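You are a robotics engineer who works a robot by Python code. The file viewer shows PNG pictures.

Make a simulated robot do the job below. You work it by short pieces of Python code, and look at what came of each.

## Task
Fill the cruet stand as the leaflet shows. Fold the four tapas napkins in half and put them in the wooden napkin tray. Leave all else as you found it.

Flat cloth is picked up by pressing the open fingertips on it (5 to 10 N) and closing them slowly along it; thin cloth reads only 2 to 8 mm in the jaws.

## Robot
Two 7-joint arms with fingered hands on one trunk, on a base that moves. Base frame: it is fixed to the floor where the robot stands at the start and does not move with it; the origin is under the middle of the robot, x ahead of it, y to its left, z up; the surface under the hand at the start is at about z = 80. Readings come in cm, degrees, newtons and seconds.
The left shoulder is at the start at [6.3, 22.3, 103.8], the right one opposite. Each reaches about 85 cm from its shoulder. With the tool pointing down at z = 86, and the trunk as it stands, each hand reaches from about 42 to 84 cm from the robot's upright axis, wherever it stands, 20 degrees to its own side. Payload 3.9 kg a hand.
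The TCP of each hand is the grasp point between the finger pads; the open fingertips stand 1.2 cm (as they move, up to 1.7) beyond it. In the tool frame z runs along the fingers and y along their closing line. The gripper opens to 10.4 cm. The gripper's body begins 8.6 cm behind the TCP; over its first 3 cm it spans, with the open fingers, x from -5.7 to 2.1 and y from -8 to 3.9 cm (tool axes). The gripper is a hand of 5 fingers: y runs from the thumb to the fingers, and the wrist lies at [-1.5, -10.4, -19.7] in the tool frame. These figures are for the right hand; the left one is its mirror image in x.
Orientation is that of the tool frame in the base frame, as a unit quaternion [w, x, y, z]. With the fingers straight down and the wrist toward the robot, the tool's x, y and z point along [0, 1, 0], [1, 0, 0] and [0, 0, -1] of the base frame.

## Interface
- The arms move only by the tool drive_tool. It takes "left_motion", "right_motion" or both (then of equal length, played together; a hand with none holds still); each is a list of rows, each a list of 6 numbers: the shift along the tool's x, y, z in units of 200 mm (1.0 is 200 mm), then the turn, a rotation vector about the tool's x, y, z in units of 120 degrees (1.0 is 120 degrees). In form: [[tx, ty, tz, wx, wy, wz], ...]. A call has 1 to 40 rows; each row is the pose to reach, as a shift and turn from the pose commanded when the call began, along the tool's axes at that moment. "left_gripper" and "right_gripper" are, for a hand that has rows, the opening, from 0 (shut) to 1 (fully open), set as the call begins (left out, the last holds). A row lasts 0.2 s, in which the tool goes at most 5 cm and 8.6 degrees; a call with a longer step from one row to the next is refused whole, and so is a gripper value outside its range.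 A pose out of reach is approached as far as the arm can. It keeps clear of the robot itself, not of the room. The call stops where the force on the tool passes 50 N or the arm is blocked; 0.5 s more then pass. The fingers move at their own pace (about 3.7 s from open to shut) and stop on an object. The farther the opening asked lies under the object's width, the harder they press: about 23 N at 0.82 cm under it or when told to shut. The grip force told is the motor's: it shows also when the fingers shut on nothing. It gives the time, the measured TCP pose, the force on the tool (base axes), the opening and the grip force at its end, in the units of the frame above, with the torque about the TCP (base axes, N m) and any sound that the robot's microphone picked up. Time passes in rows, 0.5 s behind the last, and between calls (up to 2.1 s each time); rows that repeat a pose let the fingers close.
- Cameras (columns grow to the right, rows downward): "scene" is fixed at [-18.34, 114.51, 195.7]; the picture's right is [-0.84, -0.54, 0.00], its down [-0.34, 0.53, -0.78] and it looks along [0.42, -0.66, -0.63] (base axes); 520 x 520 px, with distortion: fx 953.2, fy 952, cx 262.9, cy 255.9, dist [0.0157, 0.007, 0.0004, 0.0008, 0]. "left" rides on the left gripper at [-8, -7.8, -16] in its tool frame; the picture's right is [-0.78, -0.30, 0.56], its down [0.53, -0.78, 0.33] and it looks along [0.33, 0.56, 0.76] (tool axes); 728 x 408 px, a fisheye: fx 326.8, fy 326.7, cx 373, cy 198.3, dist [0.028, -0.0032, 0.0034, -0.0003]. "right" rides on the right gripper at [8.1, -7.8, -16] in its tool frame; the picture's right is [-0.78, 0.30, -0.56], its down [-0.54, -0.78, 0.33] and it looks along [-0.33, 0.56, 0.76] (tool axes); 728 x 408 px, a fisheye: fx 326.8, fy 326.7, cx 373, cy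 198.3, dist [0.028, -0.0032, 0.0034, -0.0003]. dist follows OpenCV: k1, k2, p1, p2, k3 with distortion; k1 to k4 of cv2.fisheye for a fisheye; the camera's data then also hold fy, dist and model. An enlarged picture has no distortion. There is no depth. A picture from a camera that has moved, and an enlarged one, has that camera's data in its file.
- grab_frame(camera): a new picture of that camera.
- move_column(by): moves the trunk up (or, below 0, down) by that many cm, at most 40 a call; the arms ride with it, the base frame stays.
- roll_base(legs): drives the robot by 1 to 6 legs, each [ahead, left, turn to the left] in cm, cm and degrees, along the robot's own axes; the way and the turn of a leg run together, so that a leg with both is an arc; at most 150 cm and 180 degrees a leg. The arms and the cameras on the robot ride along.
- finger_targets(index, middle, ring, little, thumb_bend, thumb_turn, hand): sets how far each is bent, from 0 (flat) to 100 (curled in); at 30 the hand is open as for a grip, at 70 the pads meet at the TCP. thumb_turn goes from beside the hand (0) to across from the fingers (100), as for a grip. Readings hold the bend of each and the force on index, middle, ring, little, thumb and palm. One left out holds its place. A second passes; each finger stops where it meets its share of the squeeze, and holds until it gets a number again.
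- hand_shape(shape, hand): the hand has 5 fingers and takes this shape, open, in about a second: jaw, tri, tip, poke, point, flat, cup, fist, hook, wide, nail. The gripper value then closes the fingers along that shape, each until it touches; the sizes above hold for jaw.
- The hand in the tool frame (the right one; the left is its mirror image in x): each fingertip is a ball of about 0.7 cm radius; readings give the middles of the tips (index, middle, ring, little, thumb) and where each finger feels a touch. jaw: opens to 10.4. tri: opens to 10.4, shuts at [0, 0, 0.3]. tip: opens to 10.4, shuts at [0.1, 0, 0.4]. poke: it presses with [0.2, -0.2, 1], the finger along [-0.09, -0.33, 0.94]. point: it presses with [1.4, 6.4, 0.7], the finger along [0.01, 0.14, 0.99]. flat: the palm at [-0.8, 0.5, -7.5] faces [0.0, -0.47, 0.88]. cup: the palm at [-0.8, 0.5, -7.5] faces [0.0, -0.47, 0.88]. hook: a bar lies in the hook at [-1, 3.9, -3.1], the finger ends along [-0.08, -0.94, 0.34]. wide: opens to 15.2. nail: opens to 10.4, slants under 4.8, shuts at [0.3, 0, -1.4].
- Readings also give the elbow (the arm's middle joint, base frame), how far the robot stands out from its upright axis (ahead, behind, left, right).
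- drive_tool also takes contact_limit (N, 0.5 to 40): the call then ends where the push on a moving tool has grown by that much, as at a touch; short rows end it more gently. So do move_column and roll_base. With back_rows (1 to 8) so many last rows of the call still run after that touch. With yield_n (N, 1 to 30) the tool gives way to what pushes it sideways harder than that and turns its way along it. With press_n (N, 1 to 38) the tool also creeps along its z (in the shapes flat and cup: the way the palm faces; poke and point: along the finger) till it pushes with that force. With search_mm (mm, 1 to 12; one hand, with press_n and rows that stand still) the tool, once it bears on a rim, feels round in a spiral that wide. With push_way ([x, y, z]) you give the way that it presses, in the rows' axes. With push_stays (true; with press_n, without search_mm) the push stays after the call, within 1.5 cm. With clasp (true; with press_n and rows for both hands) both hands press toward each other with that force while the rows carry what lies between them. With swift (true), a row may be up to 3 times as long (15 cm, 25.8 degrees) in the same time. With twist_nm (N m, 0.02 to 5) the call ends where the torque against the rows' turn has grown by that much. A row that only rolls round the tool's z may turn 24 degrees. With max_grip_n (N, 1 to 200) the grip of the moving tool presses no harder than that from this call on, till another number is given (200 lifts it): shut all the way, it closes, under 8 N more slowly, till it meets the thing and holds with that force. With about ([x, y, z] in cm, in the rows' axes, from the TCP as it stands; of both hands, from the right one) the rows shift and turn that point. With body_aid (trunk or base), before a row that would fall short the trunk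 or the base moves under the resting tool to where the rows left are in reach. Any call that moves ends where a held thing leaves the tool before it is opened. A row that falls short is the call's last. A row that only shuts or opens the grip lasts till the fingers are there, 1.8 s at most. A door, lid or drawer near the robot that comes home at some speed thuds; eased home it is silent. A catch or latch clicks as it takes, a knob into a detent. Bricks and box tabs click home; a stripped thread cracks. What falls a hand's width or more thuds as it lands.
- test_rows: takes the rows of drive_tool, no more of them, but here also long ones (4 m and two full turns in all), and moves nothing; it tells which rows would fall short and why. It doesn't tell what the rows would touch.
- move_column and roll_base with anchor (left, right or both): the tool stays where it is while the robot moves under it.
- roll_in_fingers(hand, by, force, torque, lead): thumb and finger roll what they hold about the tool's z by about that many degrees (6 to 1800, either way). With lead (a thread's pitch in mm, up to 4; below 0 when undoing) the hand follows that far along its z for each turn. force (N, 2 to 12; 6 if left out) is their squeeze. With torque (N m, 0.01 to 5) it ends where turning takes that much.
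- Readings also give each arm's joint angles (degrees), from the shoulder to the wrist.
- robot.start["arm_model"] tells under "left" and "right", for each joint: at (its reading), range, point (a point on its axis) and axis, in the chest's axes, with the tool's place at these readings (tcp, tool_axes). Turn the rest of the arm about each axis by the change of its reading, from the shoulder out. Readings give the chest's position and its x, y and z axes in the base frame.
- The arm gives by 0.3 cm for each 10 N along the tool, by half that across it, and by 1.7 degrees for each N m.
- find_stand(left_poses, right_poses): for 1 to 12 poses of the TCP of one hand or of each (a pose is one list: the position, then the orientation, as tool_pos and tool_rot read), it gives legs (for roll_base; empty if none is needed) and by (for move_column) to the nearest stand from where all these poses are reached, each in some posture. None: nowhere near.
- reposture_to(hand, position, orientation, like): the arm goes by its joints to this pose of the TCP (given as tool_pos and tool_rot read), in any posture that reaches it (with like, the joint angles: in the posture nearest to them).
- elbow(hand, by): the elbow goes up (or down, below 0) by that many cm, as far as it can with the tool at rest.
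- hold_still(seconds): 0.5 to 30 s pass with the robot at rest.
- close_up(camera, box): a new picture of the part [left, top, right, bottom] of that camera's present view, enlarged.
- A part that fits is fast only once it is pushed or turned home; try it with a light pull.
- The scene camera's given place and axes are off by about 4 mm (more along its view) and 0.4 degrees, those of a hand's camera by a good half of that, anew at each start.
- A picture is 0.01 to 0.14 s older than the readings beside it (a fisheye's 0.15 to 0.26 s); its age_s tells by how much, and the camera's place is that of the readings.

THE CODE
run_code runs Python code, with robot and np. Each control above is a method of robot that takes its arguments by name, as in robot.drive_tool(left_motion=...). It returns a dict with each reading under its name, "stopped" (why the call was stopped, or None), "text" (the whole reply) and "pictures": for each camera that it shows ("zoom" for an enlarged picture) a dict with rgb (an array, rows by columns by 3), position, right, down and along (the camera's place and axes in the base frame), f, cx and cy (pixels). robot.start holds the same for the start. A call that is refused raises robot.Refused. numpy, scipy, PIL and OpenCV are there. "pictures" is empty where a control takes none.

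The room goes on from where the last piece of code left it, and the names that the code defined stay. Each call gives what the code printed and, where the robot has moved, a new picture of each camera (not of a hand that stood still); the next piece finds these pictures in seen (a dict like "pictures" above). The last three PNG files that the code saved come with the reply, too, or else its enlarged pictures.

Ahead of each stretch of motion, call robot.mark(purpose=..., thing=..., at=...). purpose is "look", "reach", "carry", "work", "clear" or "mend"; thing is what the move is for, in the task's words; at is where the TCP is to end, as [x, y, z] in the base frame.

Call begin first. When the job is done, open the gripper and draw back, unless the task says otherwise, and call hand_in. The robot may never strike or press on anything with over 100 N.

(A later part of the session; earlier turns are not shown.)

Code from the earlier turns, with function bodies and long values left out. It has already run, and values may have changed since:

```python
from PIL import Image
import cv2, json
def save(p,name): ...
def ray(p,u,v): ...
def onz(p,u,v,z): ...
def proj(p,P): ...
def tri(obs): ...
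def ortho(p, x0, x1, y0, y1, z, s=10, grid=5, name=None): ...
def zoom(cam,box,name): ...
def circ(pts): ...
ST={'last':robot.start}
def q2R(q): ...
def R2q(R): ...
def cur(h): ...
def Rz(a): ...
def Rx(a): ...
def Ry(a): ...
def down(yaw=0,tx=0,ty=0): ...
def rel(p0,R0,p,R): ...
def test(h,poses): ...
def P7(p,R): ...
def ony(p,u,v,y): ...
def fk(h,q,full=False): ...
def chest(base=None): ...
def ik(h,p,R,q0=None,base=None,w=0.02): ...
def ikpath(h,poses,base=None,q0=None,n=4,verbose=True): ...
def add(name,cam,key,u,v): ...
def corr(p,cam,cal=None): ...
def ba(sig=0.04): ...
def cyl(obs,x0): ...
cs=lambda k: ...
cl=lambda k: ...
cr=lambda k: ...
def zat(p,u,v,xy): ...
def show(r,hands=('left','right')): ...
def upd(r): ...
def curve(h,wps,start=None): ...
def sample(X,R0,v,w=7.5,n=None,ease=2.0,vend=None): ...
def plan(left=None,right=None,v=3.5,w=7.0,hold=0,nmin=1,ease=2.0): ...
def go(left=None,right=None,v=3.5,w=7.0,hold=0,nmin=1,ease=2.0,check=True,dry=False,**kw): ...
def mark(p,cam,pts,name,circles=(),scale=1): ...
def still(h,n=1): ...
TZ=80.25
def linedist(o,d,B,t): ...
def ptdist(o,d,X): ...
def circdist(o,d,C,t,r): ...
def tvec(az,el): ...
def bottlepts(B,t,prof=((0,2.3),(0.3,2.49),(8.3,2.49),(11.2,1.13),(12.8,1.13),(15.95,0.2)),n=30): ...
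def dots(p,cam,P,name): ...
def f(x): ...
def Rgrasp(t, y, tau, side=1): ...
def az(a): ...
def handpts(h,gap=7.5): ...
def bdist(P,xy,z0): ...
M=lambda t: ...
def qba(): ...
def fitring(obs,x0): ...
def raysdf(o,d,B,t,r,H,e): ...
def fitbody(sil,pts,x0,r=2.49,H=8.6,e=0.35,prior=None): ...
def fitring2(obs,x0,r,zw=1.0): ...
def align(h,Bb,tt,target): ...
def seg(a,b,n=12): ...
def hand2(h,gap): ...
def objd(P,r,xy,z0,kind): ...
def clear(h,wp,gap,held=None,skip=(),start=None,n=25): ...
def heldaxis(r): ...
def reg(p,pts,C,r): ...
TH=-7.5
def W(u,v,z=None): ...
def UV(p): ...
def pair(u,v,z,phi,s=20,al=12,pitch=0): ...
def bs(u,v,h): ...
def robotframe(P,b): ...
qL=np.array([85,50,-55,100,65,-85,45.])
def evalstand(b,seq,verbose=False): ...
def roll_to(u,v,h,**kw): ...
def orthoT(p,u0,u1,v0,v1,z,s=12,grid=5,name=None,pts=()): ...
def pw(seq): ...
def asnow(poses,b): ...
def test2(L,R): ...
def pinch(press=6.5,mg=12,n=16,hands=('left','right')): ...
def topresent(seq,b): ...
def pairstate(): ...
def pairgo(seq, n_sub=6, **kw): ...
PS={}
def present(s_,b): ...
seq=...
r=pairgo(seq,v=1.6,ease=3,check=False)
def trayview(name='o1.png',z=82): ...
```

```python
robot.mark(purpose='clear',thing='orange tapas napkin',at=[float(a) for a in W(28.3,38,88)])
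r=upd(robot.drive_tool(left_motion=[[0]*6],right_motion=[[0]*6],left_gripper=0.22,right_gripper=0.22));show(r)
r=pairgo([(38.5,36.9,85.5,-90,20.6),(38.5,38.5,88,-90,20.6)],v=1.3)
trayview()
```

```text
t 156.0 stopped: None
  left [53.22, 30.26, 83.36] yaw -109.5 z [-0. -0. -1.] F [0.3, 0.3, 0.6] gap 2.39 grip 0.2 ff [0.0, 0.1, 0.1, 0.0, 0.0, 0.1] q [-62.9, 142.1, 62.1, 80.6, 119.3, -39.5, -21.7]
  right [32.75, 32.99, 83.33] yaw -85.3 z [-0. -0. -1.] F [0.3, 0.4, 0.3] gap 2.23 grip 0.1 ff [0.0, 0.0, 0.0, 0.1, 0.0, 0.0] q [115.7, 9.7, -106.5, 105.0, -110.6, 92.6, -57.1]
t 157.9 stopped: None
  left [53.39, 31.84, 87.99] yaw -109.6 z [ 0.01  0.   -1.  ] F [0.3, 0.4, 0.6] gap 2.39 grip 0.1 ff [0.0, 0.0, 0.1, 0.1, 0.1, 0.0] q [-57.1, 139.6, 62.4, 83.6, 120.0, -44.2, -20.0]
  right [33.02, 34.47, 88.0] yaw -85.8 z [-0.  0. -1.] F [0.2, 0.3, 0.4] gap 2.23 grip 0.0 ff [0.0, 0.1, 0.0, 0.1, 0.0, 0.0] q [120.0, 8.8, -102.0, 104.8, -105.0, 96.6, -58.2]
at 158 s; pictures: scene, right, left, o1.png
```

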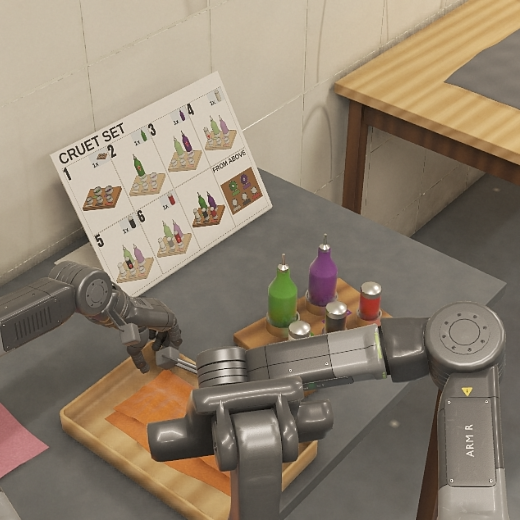

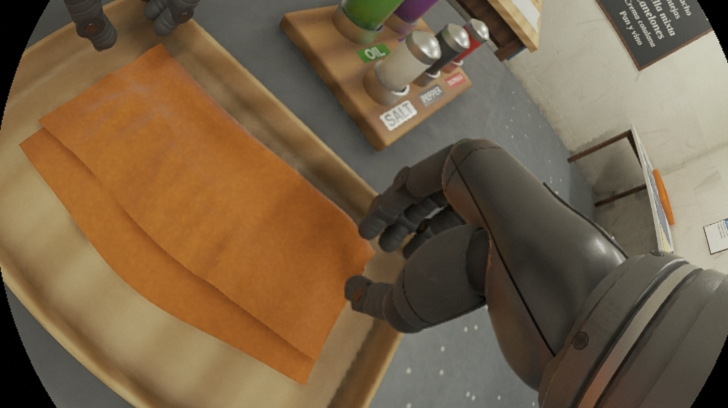

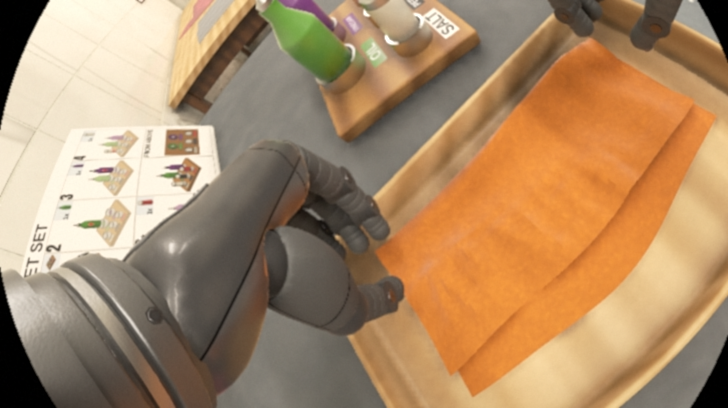

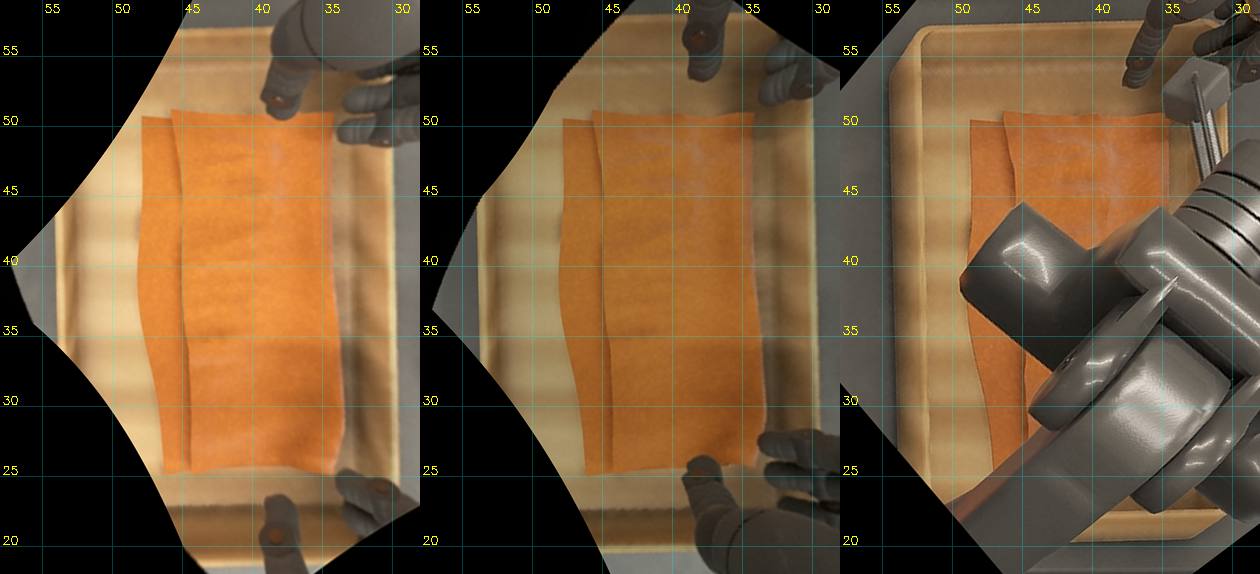

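```python
PB=(-3,70.5,0)
q0=np.array(ST['last']['left_joint angles'])
(lp,lR),(rp,rR)=pair(66,70.4,95,0)
q1,e,pts=ik('left',lp,lR,qL,bs(*PB));print(q0,q1,e)
c,A=chest(bs(*PB))
for t in np.linspace(0,1,9):
    p,R,pts=fk('left',q0+(q1-q0)*t,True);P=A@p+c;S=hand2('left',3);H=S[:,:3]@(A@R).T+P
    print('%.2f'%t,UV(P),'z %.1f'%P[2],'low %.1f'%(H[:,2]-S[:,3]).min(),'elbow',UV(A@pts[3]+c),'%.0f'%(A@pts[3]+c)[2])
```

```text
[-57.1 139.6  62.4  83.6 120.  -44.2 -20. ] [ 98.2   20.49 -63.18  68.33  58.09 -81.3   30.54] 0.0009628384115745557
0.00 [58.31 86.77] z 88.2 low 87.0 elbow [ 28.2  112.61] 113
0.12 [ 58.81 108.17] z 95.1 low 93.8 elbow [ 19.48 118.89] 116
0.25 [ 52.63 124.55] z 96.6 low 95.3 elbow [ 11.11 123.31] 113
0.38 [ 46.6  132.35] z 91.0 low 89.7 elbow [  6.24 125.46] 107
0.50 [ 46.06 130.61] z 82.2 low 80.6 elbow [  6.72 125.13] 98
0.62 [ 51.3  121.07] z 76.6 low 74.3 elbow [ 12.41 122.32] 92
0.75 [ 58.62 107.2 ] z 77.4 low 75.1 elbow [ 21.18 117.29] 91
0.88 [64.07 92.75] z 84.4 low 82.5 elbow [ 29.76 110.48] 95
1.00 [66.  80.4] z 95.0 low 93.8 elbow [ 34.94 102.48] 103
at 158 s; pictures: none, as the robot has not moved
```

```python
robot.mark(purpose='reach',thing='pink tapas napkin',at=[float(a) for a in W(67.7,60.4,81.3)])
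r=roll_to(*PB)
(lp,lR),(rp,rR)=pair(65,70.4,92,0)
pl_,Rl_=cur('left')
r=go(left=[(W(57,84,98),down(TH-35))],right=[(rp,rR)],v=3,left_gripper=1.0,right_gripper=1.0)
```

```text
base [6.48, 70.3, -7.9] uv [-2.75 70.54] -0.40000000000000036
t 160.6 stopped: None
  left [69.3, 78.58, 87.96] yaw -59.1 z [ 0.  0. -1.] F [-0.2, 0.4, 0.0] gap 2.39 grip 0.1 ff [0.0, 0.0, 0.1, 0.0, 0.0, 0.0] q [-57.3, 139.5, 62.5, 83.6, 120.1, -44.3, -20.1]
  right [54.25, 64.57, 87.98] yaw -35.5 z [ 0.  0. -1.] F [0.1, 0.5, 0.2] gap 2.23 grip 0.0 ff [0.0, 0.0, 0.0, 0.1, 0.0, 0.1] q [120.0, 9.0, -102.0, 105.2, -105.2, 96.4, -57.9]
t 163.1 stopped: None
  left [67.39, 75.81, 98.03] yaw -42.7 z [-0. -0. -1.] F [-0.1, 0.8, 0.0] gap 10.38 grip 0.1 ff [0.0, 0.0, 0.0, 0.0, 0.0, 0.1] q [-42.2, 143.5, 59.8, 89.2, 112.5, -48.7, 11.3]
  right [72.32, 51.32, 92.03] yaw 4.3 z [-0.  0. -1.] F [-0.5, 0.5, 0.8] gap 9.77 grip 0.1 ff [0.0, 0.1, 0.0, 0.1, 0.1, 0.0] q [114.6, 25.5, -98.4, 73.8, -100.6, 61.8, -138.7]
at 163 s; pictures: scene, right, left
```

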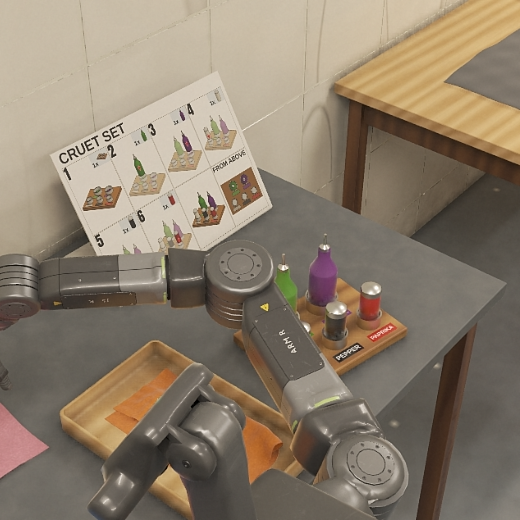

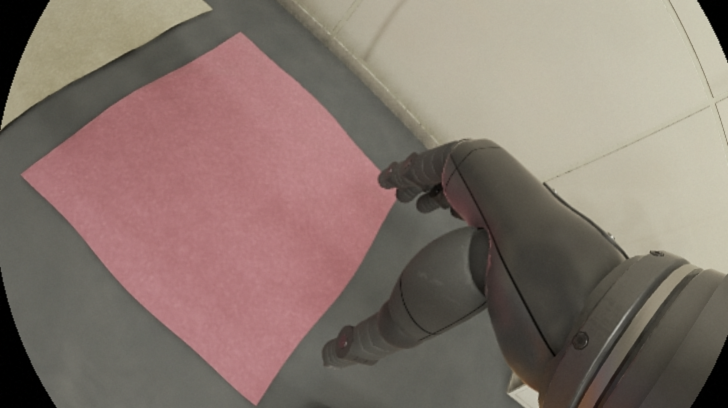

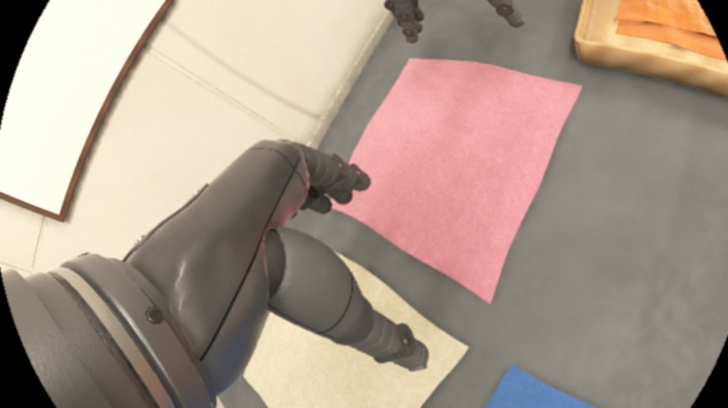

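```python
def outline(p,u0,u1,v0,v1,seed,name='o1.png'):
    s=20;im=orthoT(p,u0,u1,v0,v1,TZ+.1,s=s,grid=0);lab=cv2.cvtColor(cv2.GaussianBlur(im,(5,5),0),cv2.COLOR_RGB2LAB).astype(float)
    Image.fromarray(orthoT(p,u0,u1,v0,v1,TZ+.1,s=14,grid=2)).save(name)
gr=corr(seen['right'],'right');gl=corr(seen['left'],'left')
print('R',[UV(onz(gr,u,v,TZ+.1)) for u,v in [(21,175),(256,405),(241,32)]],'L',[UV(onz(gl,u,v,TZ+.1)) for u,v in [(491,303),(582,86),(409,58)]])
a=orthoT(gr,48,88,50,90,TZ+.1,s=14,grid=2);b=orthoT(gl,48,88,50,90,TZ+.1,s=14,grid=2);Image.fromarray(np.concatenate([b,a],1)).save('o1.png')
L,R=pw([(67.7,70.4,88,0),(67.7,70.4,81.3,0),(66,70.4,96,0)])
print(test2(L,R))
```

```text
R [array([54.13, 84.28]), array([53.9 , 57.26]), array([81.71, 83.75])] L [array([54.08, 84.16]), array([53.9 , 57.16]), array([81.48, 56.38])]
left hand would fall short: row 1, 2, 3 (row 1: joint 1, 2 at its end (1 is at the shoulder); short by 8.1 cm and 13.0 degrees; another posture of the arm reaches the last pose; with body_aid the robot looks for a place from which the rows are in reach)
left fingertips at the last pose, as now bent (base frame): [[81.3, 68.6, 95.7], [81.9, 70.2, 95.6], [82.6, 71.8, 95.9], [82.8, 73.3, 97.9], [70.3, 73.1, 95.8]]
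right fingertips at the last pose, as now bent (base frame): [[79.1, 52.4, 95.7], [79.3, 50.7, 95.7], [79.4, 49.0, 96.0], [79.3, 47.5, 97.9], [67.4, 50.8, 95.8]]
at 165 s; pictures: scene, o1.png
```

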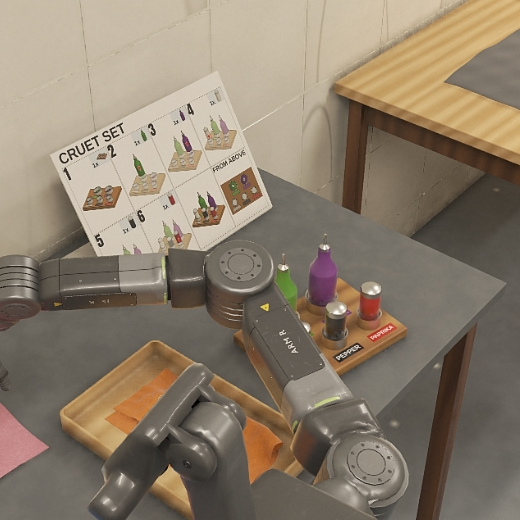

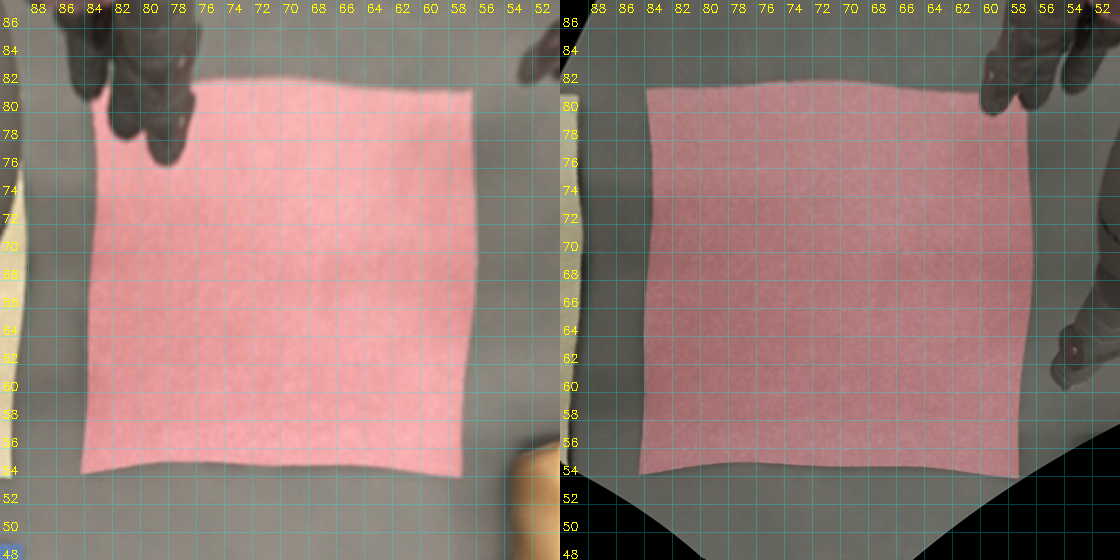

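```python
(lp,lR),_=pair(66,70.4,95,0)
try:
    r=upd(robot.reposture_to(hand='left',position=[float(a) for a in lp],orientation=R2q(lR),like=[98,20,-63,68,58,-81,30]));show(r);print(r['left_elbow'])
except robot.Refused as e: print('refused',e)
```

```text
t 173.6 stopped: None
  left [75.94, 71.01, 95.0] yaw -19.6 z [-0.   -0.01 -1.  ] F [-0.3, -0.1, 0.2] gap 10.38 grip 0.1 ff [0.1, 0.0, 0.0, 0.0, 0.0, 0.0] q [98.6, 20.9, -63.3, 69.3, 58.6, -81.4, 30.9]
  right [72.31, 51.28, 91.96] yaw 4.2 z [-0.  0. -1.] F [0.2, 0.2, 0.2] gap 9.77 grip 0.0 ff [0.0, 0.0, 0.0, 0.1, 0.0, 0.1] q [114.9, 25.7, -98.4, 74.2, -100.7, 62.0, -138.4]
[47.9, 97.2, 103.4]
at 174 s; pictures: scene, left
```

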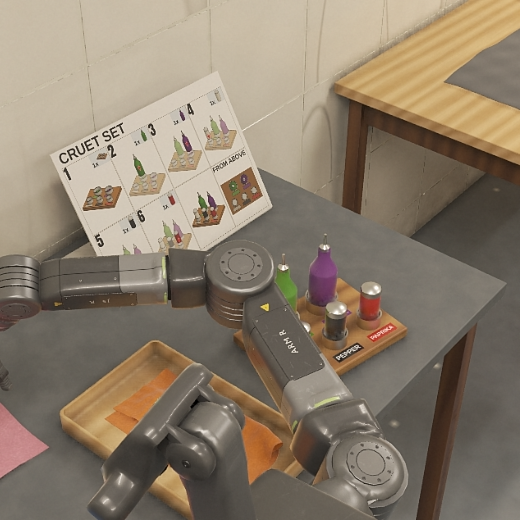

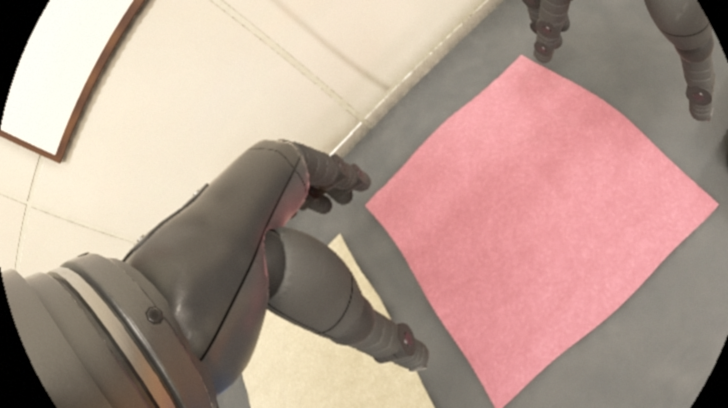

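```python
def napkin_edges(u0,u1,v0,v1,name='o1.png'):
    gl=corr(robot.grab_frame(camera='left')['pictures']['left'],'left');gr=corr(robot.grab_frame(camera='right')['pictures']['right'],'right')
    pts=[UV(cur('left')[0]),UV(cur('right')[0])]
    Image.fromarray(np.concatenate([orthoT(g,u0,u1,v0,v1,TZ+.1,s=16,grid=2,pts=pts) for g in (gl,gr)],1)).save(name)
PS['tail']=[12,0]
L,R=pw([(68.05,70.1,86,-1.5),(68.05,70.1,81.7,-1.5)])
r=go(left=L,right=R,v=2.2,ease=3,left_gripper=1.0,right_gripper=1.0)
robot.mark(purpose='work',thing='pink tapas napkin',at=[float(a) for a in W(67.8,60.1,81.2)])
def gather(press=6.5):
    m={h+'_motion':[[0]*6]*4 for h in ('left','right')}
    r=upd(robot.drive_tool(**m,press_n=press));show(r);print(r['left_ft_torque'],r['right_ft_torque'])
    m={h+'_motion':[[0]*6]*7 for h in ('left','right')}
    r=upd(robot.drive_tool(**m,press_n=press,max_grip_n=14,left_gripper=0.2,right_gripper=0.2));show(r);print(r['left_fingertips'],r['right_fingertips'])
    return r
r=gather()
zoom('right',[60,0,260,150],'r18');zoom('left',[500,0,690,150],'l18');napkin_edges(50,86,52,88)
```

```text
t 178.1 stopped: None
  left [78.17, 70.7, 81.67] yaw -21.0 z [-0.    0.01 -1.  ] F [-0.3, 0.2, 0.2] gap 10.38 grip 0.1 ff [0.1, 0.1, 0.1, 0.0, 0.0, 0.0] q [87.1, 19.9, -67.3, 64.7, 52.8, -67.5, 28.9]
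  right [75.1, 50.73, 81.69] yaw 3.6 z [ 0. -0. -1.] F [0.0, 0.3, 0.6] gap 9.77 grip 0.1 ff [0.1, 0.0, 0.0, 0.0, 0.1, 0.0] q [104.8, 22.2, -101.6, 66.8, -106.9, 52.5, -137.7]
t 179.3 stopped: None
  left [78.12, 70.69, 81.11] yaw -21.0 z [ 0.01  0.01 -1.  ] F [-1.2, 1.8, 5.3] gap 10.35 grip 0.1 ff [0.1, 0.0, 0.0, 0.1, 0.0, 0.1] q [86.2, 19.9, -67.4, 64.7, 52.0, -66.4, 29.2]
  right [75.07, 50.77, 81.16] yaw 3.6 z [ 0.01 -0.   -1.  ] F [-1.5, 0.1, 6.9] gap 9.8 grip 0.1 ff [0.0, 0.1, 0.1, 0.1, 0.0, 0.0] q [104.1, 22.2, -101.9, 66.8, -108.2, 51.4, -136.9]
[-0.14, -0.33, 0.04] [-0.1, -0.36, -0.04]
t 182.8 stopped: stopped in row 1 (left hand): the held thing left the tool; the commanded pose is now the measured one
  left [78.33, 70.54, 81.14] yaw -21.4 z [ 0.01  0.   -1.  ] F [0.3, 0.1, 0.6] gap 2.85 grip 13.9 ff [0.0, 0.0, 0.0, 0.0, 0.0, 0.0] q [86.3, 19.9, -67.1, 64.9, 51.9, -66.3, 29.0]
  right [75.23, 50.87, 81.2] yaw 3.7 z [ 0.01 -0.   -1.  ] F [0.6, 0.2, 2.8] gap 1.33 grip 6.4 ff [0.1, 0.0, 0.0, 0.0, 0.0, 0.0] q [104.3, 22.2, -101.7, 66.9, -108.0, 51.6, -137.1]
[[-0.69, 1.2, 0.17], [1.08, 3.66, 0.27], [2.73, 2.64, 0.01], [4.29, 2.85, -1.16], [-0.11, 0.04, -0.19]] [[0.59, 0.15, 0.34], [-1.13, 2.14, 0.34], [-2.84, 0.68, 0.0], [-4.2, 0.91, -1.18], [0.0, -1.33, 0.22]]
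at 183 s; pictures: scene, right, left, r18.png, l18.png, o1.png
```

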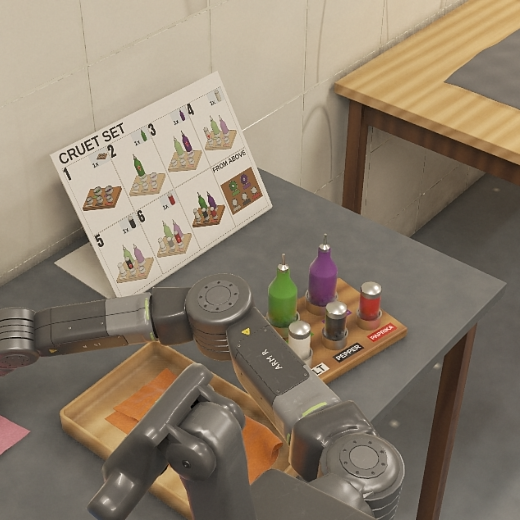

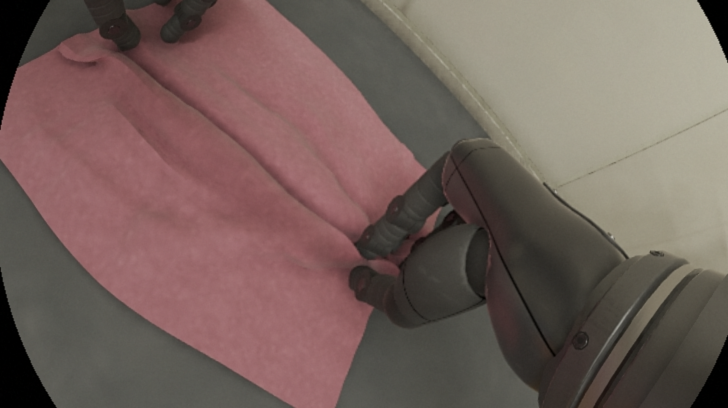

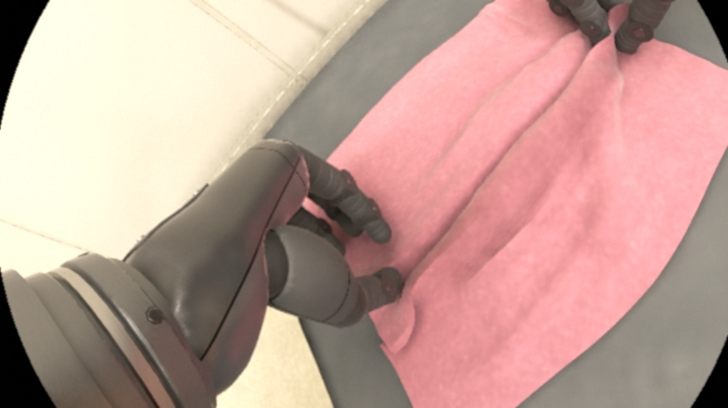

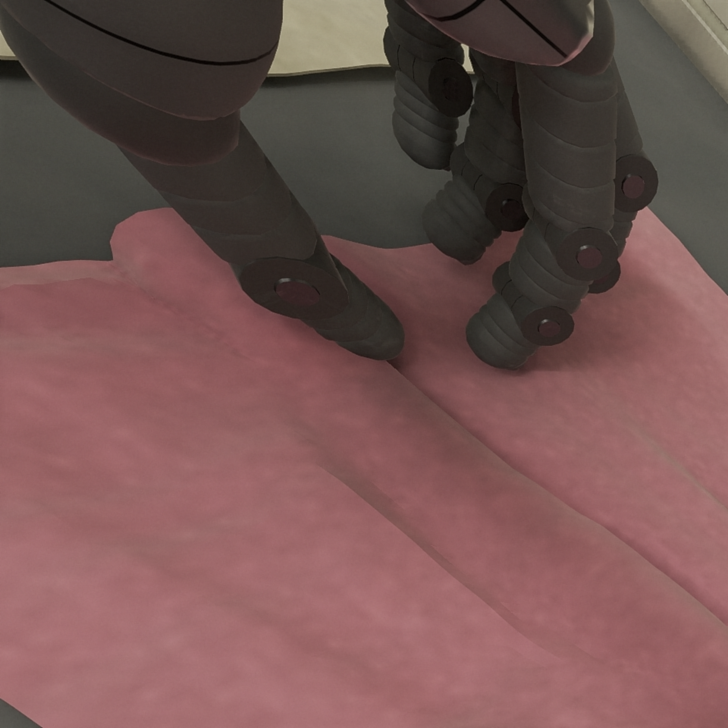

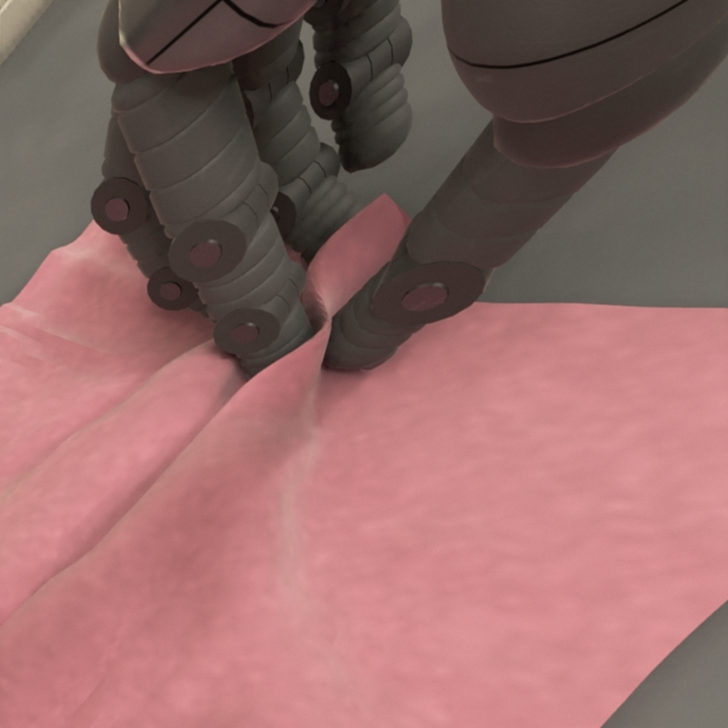

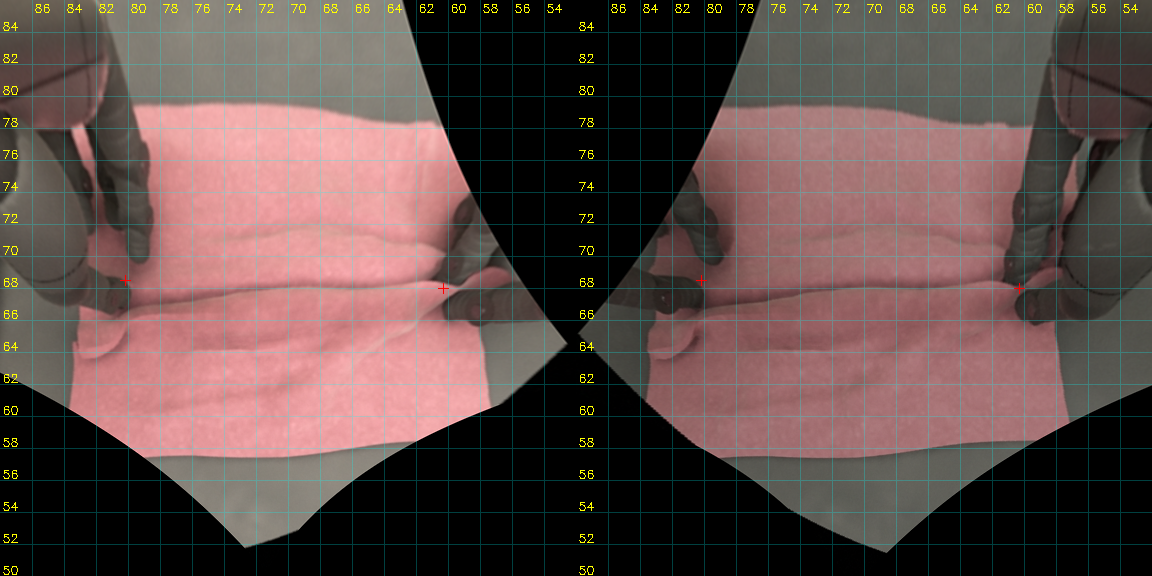

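```python
robot.mark(purpose='mend',thing='pink tapas napkin',at=[float(a) for a in W(68.3,80.1,81.2)])
pr_,Rr_=cur('right');Rl_=down(TH-13.5,tx=-1.0)
r=go(left=[(W(68.4,80.1,83.3),Rl_),(W(68.3,80.1,83.4),Rl_)],right=[(pr_+[0,0,0.08],Rr_)],nmin=9,left_gripper=1.0,right_gripper=0.0,max_grip_n=14,check=False)
print(r['right_fingertips'])
r=go(left=[(W(68.3,80.1,81.6),Rl_)],v=1.0,check=False)
r=upd(robot.drive_tool(left_motion=[[0]*6]*4,press_n=7));show(r,['left']);print(r['left_ft_torque'])
zoom('right',[40,0,260,150],'r18')
```

```text
t 185.7 stopped: None
  left [78.12, 70.48, 83.47] yaw -20.7 z [ 0.02 -0.01 -1.  ] F [-0.4, 0.8, 0.2] gap 9.77 grip 0.0 ff [0.0, 0.0, 0.0, 0.0, 0.0, 0.0] q [87.9, 20.1, -66.1, 66.1, 52.4, -68.7, 29.7]
  right [75.18, 50.98, 81.25] yaw 3.7 z [ 0.01 -0.   -1.  ] F [-0.6, 2.0, 3.5] gap 0.53 grip 14.2 ff [0.0, 0.0, 0.0, 0.0, 0.1, 0.0] q [104.2, 22.0, -101.7, 66.7, -107.7, 51.7, -137.3]
[[0.29, -0.09, 0.31], [-1.09, 1.33, 0.21], [-2.84, 0.13, 0.02], [-4.27, 0.26, -1.18], [-0.16, -1.29, 0.24]]
t 186.8 stopped: None
  left [78.22, 70.52, 81.5] yaw -21.2 z [ 0.01 -0.01 -1.  ] F [-0.1, 0.1, 0.5] gap 9.77 grip 0.1 ff [0.0, 0.0, 0.1, 0.0, 0.0, 0.0] q [86.1, 20.0, -66.3, 65.3, 51.7, -66.7, 29.0]
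t 188.0 stopped: None
  left [78.2, 70.48, 81.1] yaw -21.2 z [ 0.01 -0.01 -1.  ] F [0.1, 0.4, 7.4] gap 9.98 grip 0.1 ff [0.0, 0.1, 0.0, 0.0, 0.0, 0.0] q [85.6, 19.9, -66.3, 65.0, 51.5, -66.2, 29.0]
[0.04, 0.23, 0.02]
at 188 s; pictures: scene, right, left, r18.png
```

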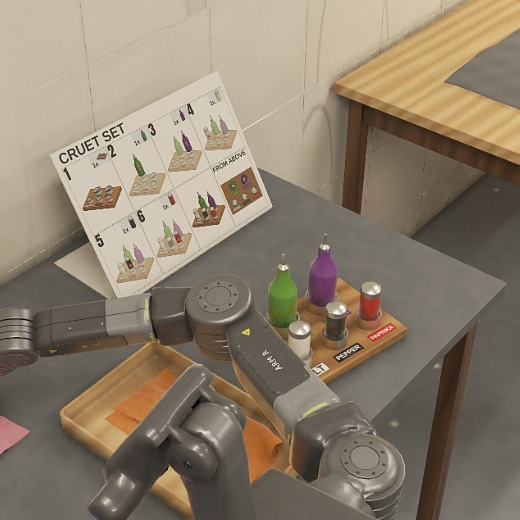

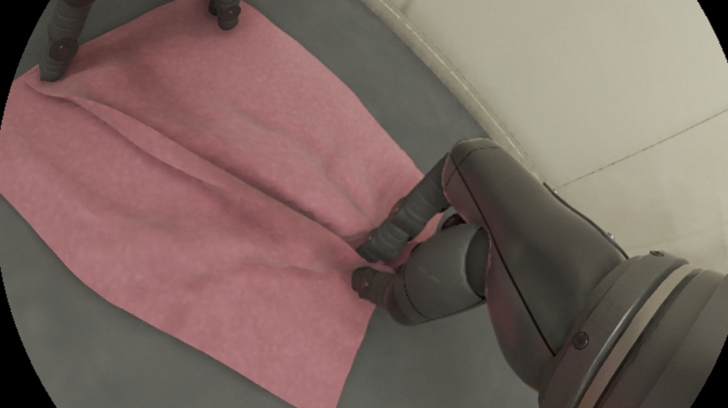

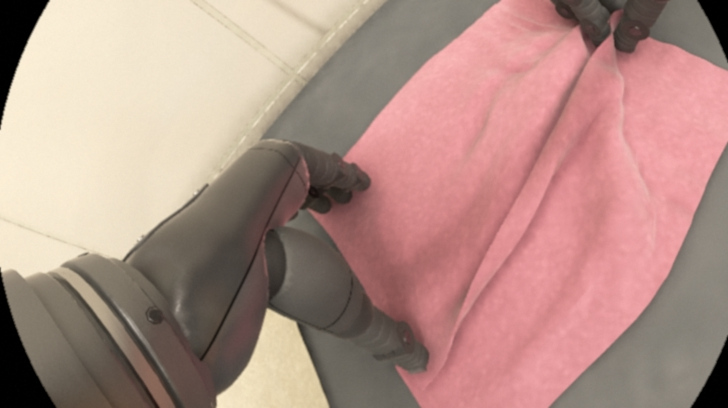

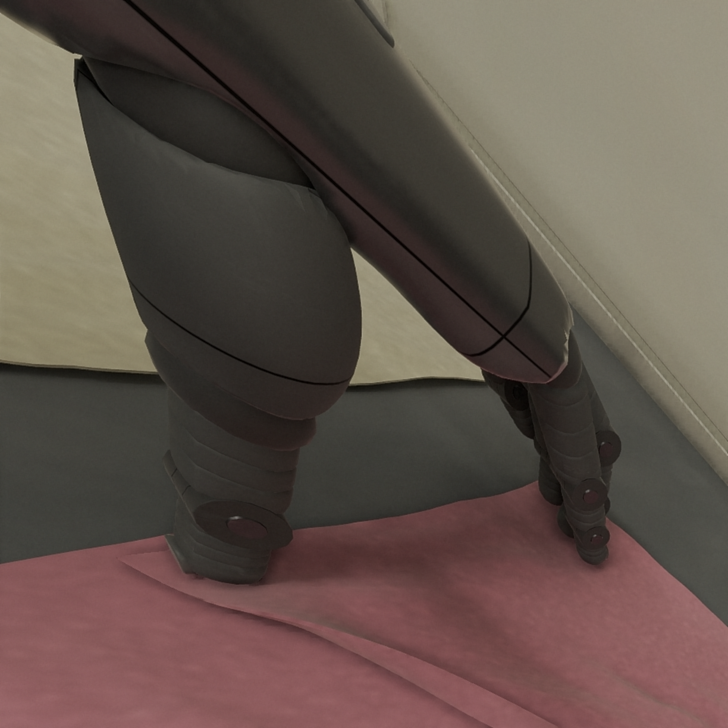

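```python
def edges2(u0,u1,v0,v1,name='o1.png'):
    ims=[]
    for h in ('left','right'):
        g=corr(robot.close_up(camera=h,box=[300,0,728,408] if h=='left' else [0,0,428,408])['pictures']['zoom'],h)
        tips=[UV(cur(k)[0]+cur(k)[1]@np.array(t)) for k in ('left','right') for t in ST['last'][k+'_fingertips']]
        ims.append(orthoT(g,u0,u1,v0,v1,TZ+.1,s=17,grid=2,pts=tips))
    Image.fromarray(np.concatenate(ims,1)).save(name)
edges2(52,84,54,88)
```

```text
at 188 s; pictures: o1.png
```

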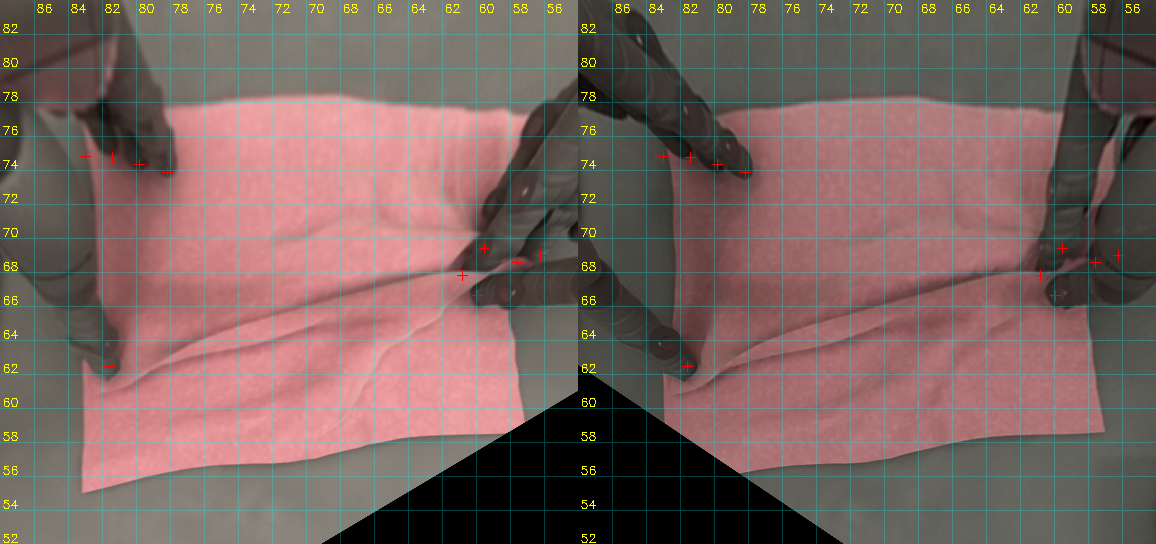

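```python
p0,R0=cur('left');R1=down(TH-13.5,tx=4.0)
r=go(left=[(p0+[0,0,0.5],R1)],w=3,check=False)
p0,R0=cur('left')
r=go(left=[(p0+W(5.0,0.3,0),R1)],v=0.7,nmin=9,check=False,press_n=4);print(r['left_ft_torque'])
edges2(52,86,54,88)
```

```text
t 189.2 stopped: None
  left [78.3, 70.49, 81.52] yaw -21.0 z [-0.04  0.02 -1.  ] F [-0.5, 1.2, 6.2] gap 9.67 grip 0.0 ff [0.0, 0.0, 0.1, 0.0, 0.0, 0.1] q [87.6, 17.3, -66.0, 59.8, 54.3, -69.2, 25.7]
t 191.7 stopped: None
  left [83.33, 69.87, 81.69] yaw -21.3 z [-0.07  0.03 -1.  ] F [-4.8, -0.2, 6.4] gap 9.61 grip 0.1 ff [0.1, 0.0, 0.0, 0.0, 0.1, 0.1] q [93.7, 3.3, -63.1, 26.8, 59.0, -62.9, 7.7]
[-0.07, -0.36, -0.04]
at 192 s; pictures: scene, left, o1.png
```

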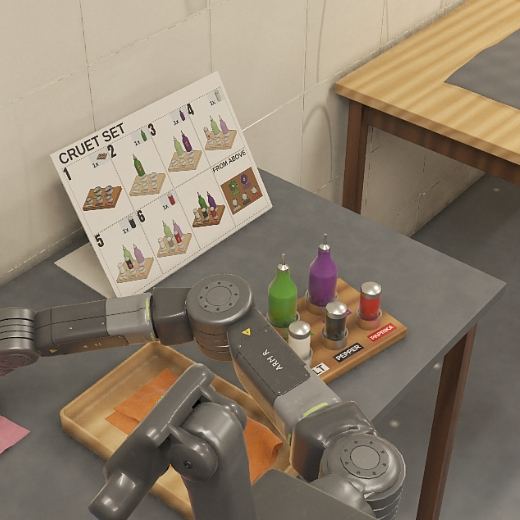

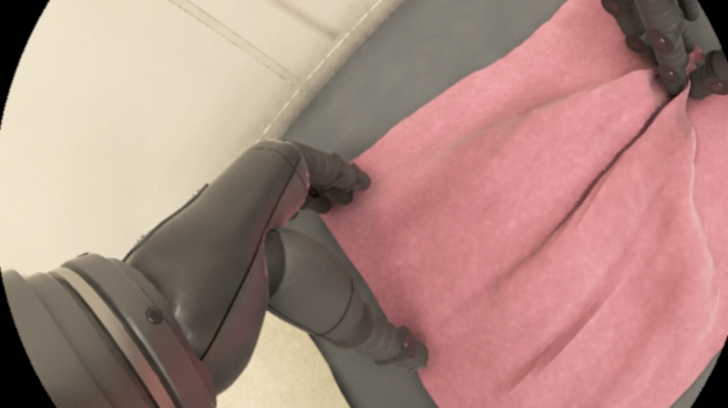

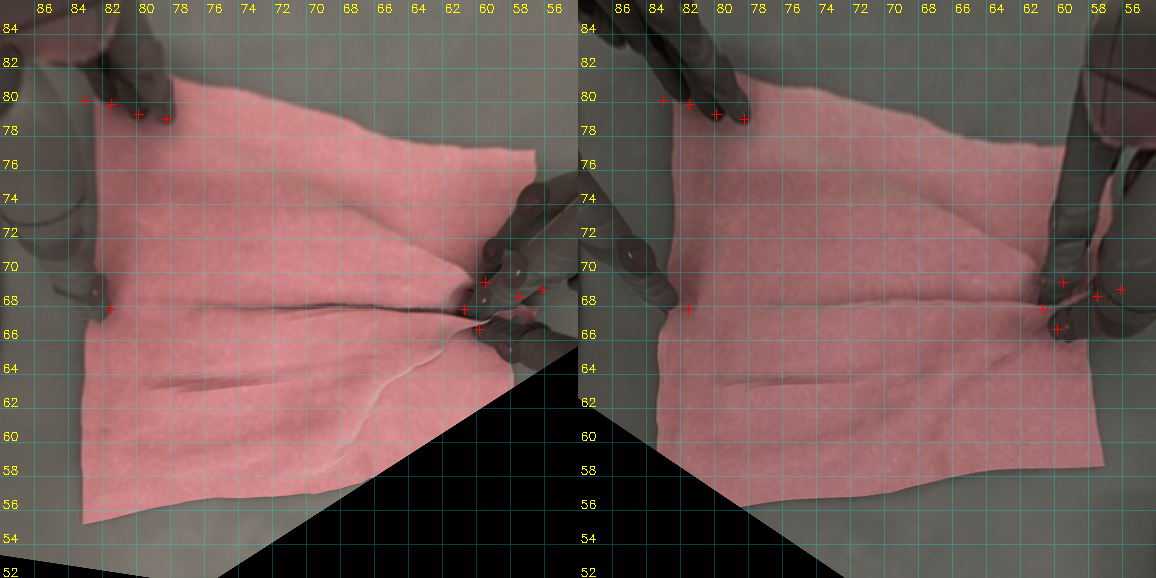

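```python
p0,R0=cur('left');Rl_=down(TH-12,tx=-0.6)
r=go(left=[(p0+W(-0.5,0,1.0),R0),(W(69.3,79.6,82.6),Rl_),(W(68.8,79.5,81.6),Rl_)],v=1.3,check=False,left_gripper=1.0)
r=upd(robot.drive_tool(left_motion=[[0]*6]*4,press_n=7));show(r,['left']);print(r['left_ft_torque'])
r=upd(robot.drive_tool(left_motion=[[0]*6]*2,left_gripper=0.42,max_grip_n=14));show(r,['left']);print(r['left_ft_torque'],r['left_fingertips'])
zoom('right',[40,0,260,150],'r18');edges2(52,86,54,88)
```

```text
t 195.7 stopped: None
  left [78.46, 70.13, 81.26] yaw -19.2 z [-0. -0. -1.] F [-0.5, 0.7, 0.2] gap 9.67 grip 0.0 ff [0.0, 0.0, 0.0, 0.0, 0.1, 0.0] q [85.8, 18.2, -65.3, 63.4, 50.1, -68.1, 30.2]
t 196.7 stopped: None
  left [78.53, 70.05, 81.1] yaw -19.2 z [ 0.01 -0.01 -1.  ] F [-1.8, 1.8, 6.5] gap 9.58 grip 0.0 ff [0.0, 0.1, 0.1, 0.1, 0.0, 0.0] q [85.4, 18.2, -65.3, 63.5, 49.3, -67.2, 30.6]
[-0.08, -0.33, 0.05]
t 198.5 stopped: None
  left [78.69, 69.94, 81.17] yaw -19.4 z [ 0.01 -0.01 -1.  ] F [3.6, -0.6, 6.7] gap 3.72 grip 4.6 ff [0.1, 0.0, 0.0, 0.0, 0.1, 0.1] q [85.5, 18.1, -65.2, 63.2, 49.4, -67.1, 30.3]
[-0.07, -0.31, -0.03] [[-0.57, 1.85, 0.15], [1.09, 3.64, 0.41], [2.77, 2.51, -0.02], [4.26, 2.6, -1.18], [-0.03, -1.28, 0.12]]
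at 199 s; pictures: scene, left, r18.png, o1.png
```

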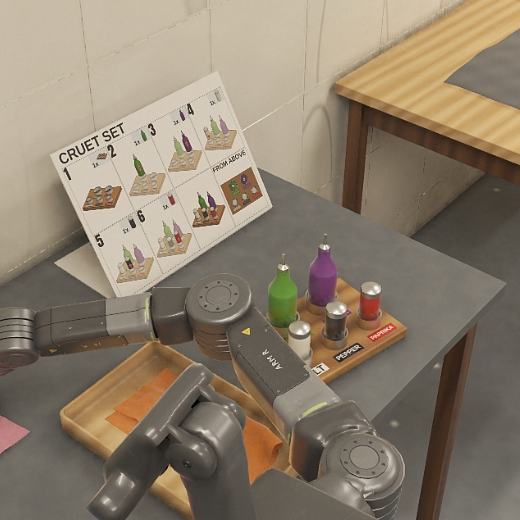

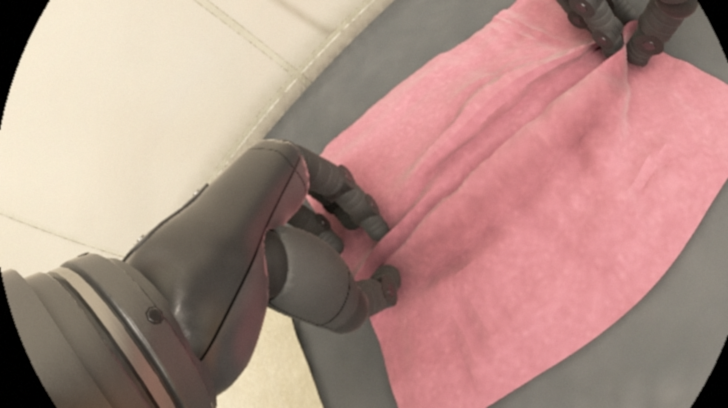

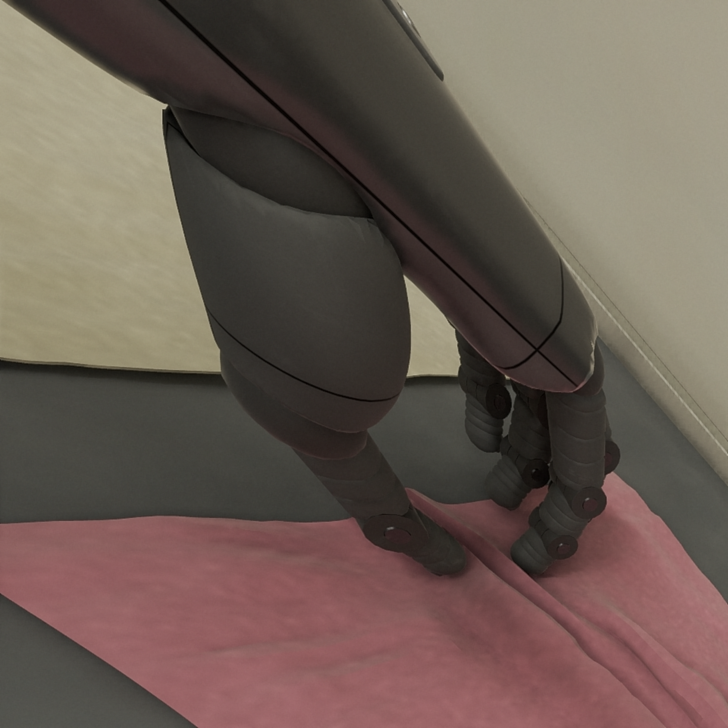

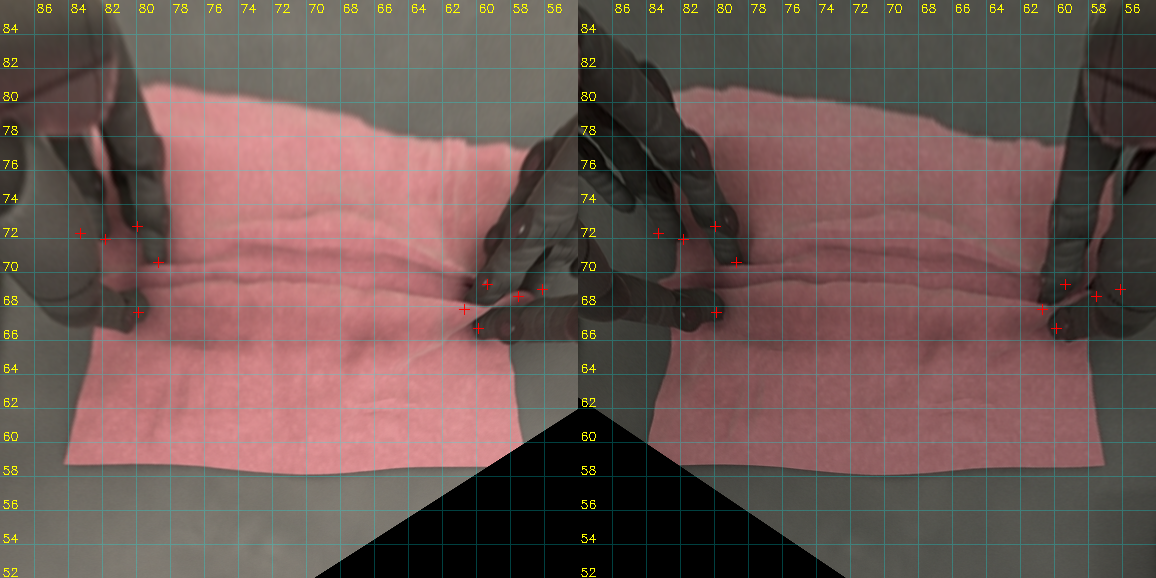

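```python
m=[[0,0,0.06/20,-2/120,0,0]]*6
r=upd(robot.drive_tool(left_motion=m,left_gripper=0.0,max_grip_n=14));show(r);print(r['left_ft_torque'],r['left_fingertips'],r['right_fingertips'])
zoom('right',[90,0,230,100],'r18');edges2(52,86,54,88)
```

```text
t 200.4 stopped: None
  left [78.56, 69.92, 81.12] yaw -19.4 z [ 0.04 -0.02 -1.  ] F [2.4, 0.1, 6.7] gap 1.55 grip 13.8 ff [0.1, 0.1, 0.1, 0.1, 0.1, 0.0] q [84.5, 19.3, -65.1, 65.8, 48.1, -65.8, 31.8]
  right [75.18, 50.86, 81.26] yaw 3.7 z [ 0.01 -0.   -1.  ] F [-0.2, 0.5, 1.0] gap 0.5 grip 13.7 ff [0.1, 0.0, 0.1, 0.0, 0.0, 0.1] q [104.3, 22.1, -101.7, 66.8, -107.8, 51.6, -137.2]
[-0.11, -0.08, 0.03] [[-0.65, 1.14, 0.25], [1.07, 1.6, 0.26], [2.78, 1.23, 0.04], [4.22, 1.46, -1.24], [-0.22, -0.35, 0.06]] [[0.44, -0.01, 0.33], [-1.15, 1.19, 0.24], [-2.84, 0.13, 0.02], [-4.34, 0.23, -1.19], [-0.17, -1.27, 0.23]]
at 200 s; pictures: scene, left, r18.png, o1.png
```

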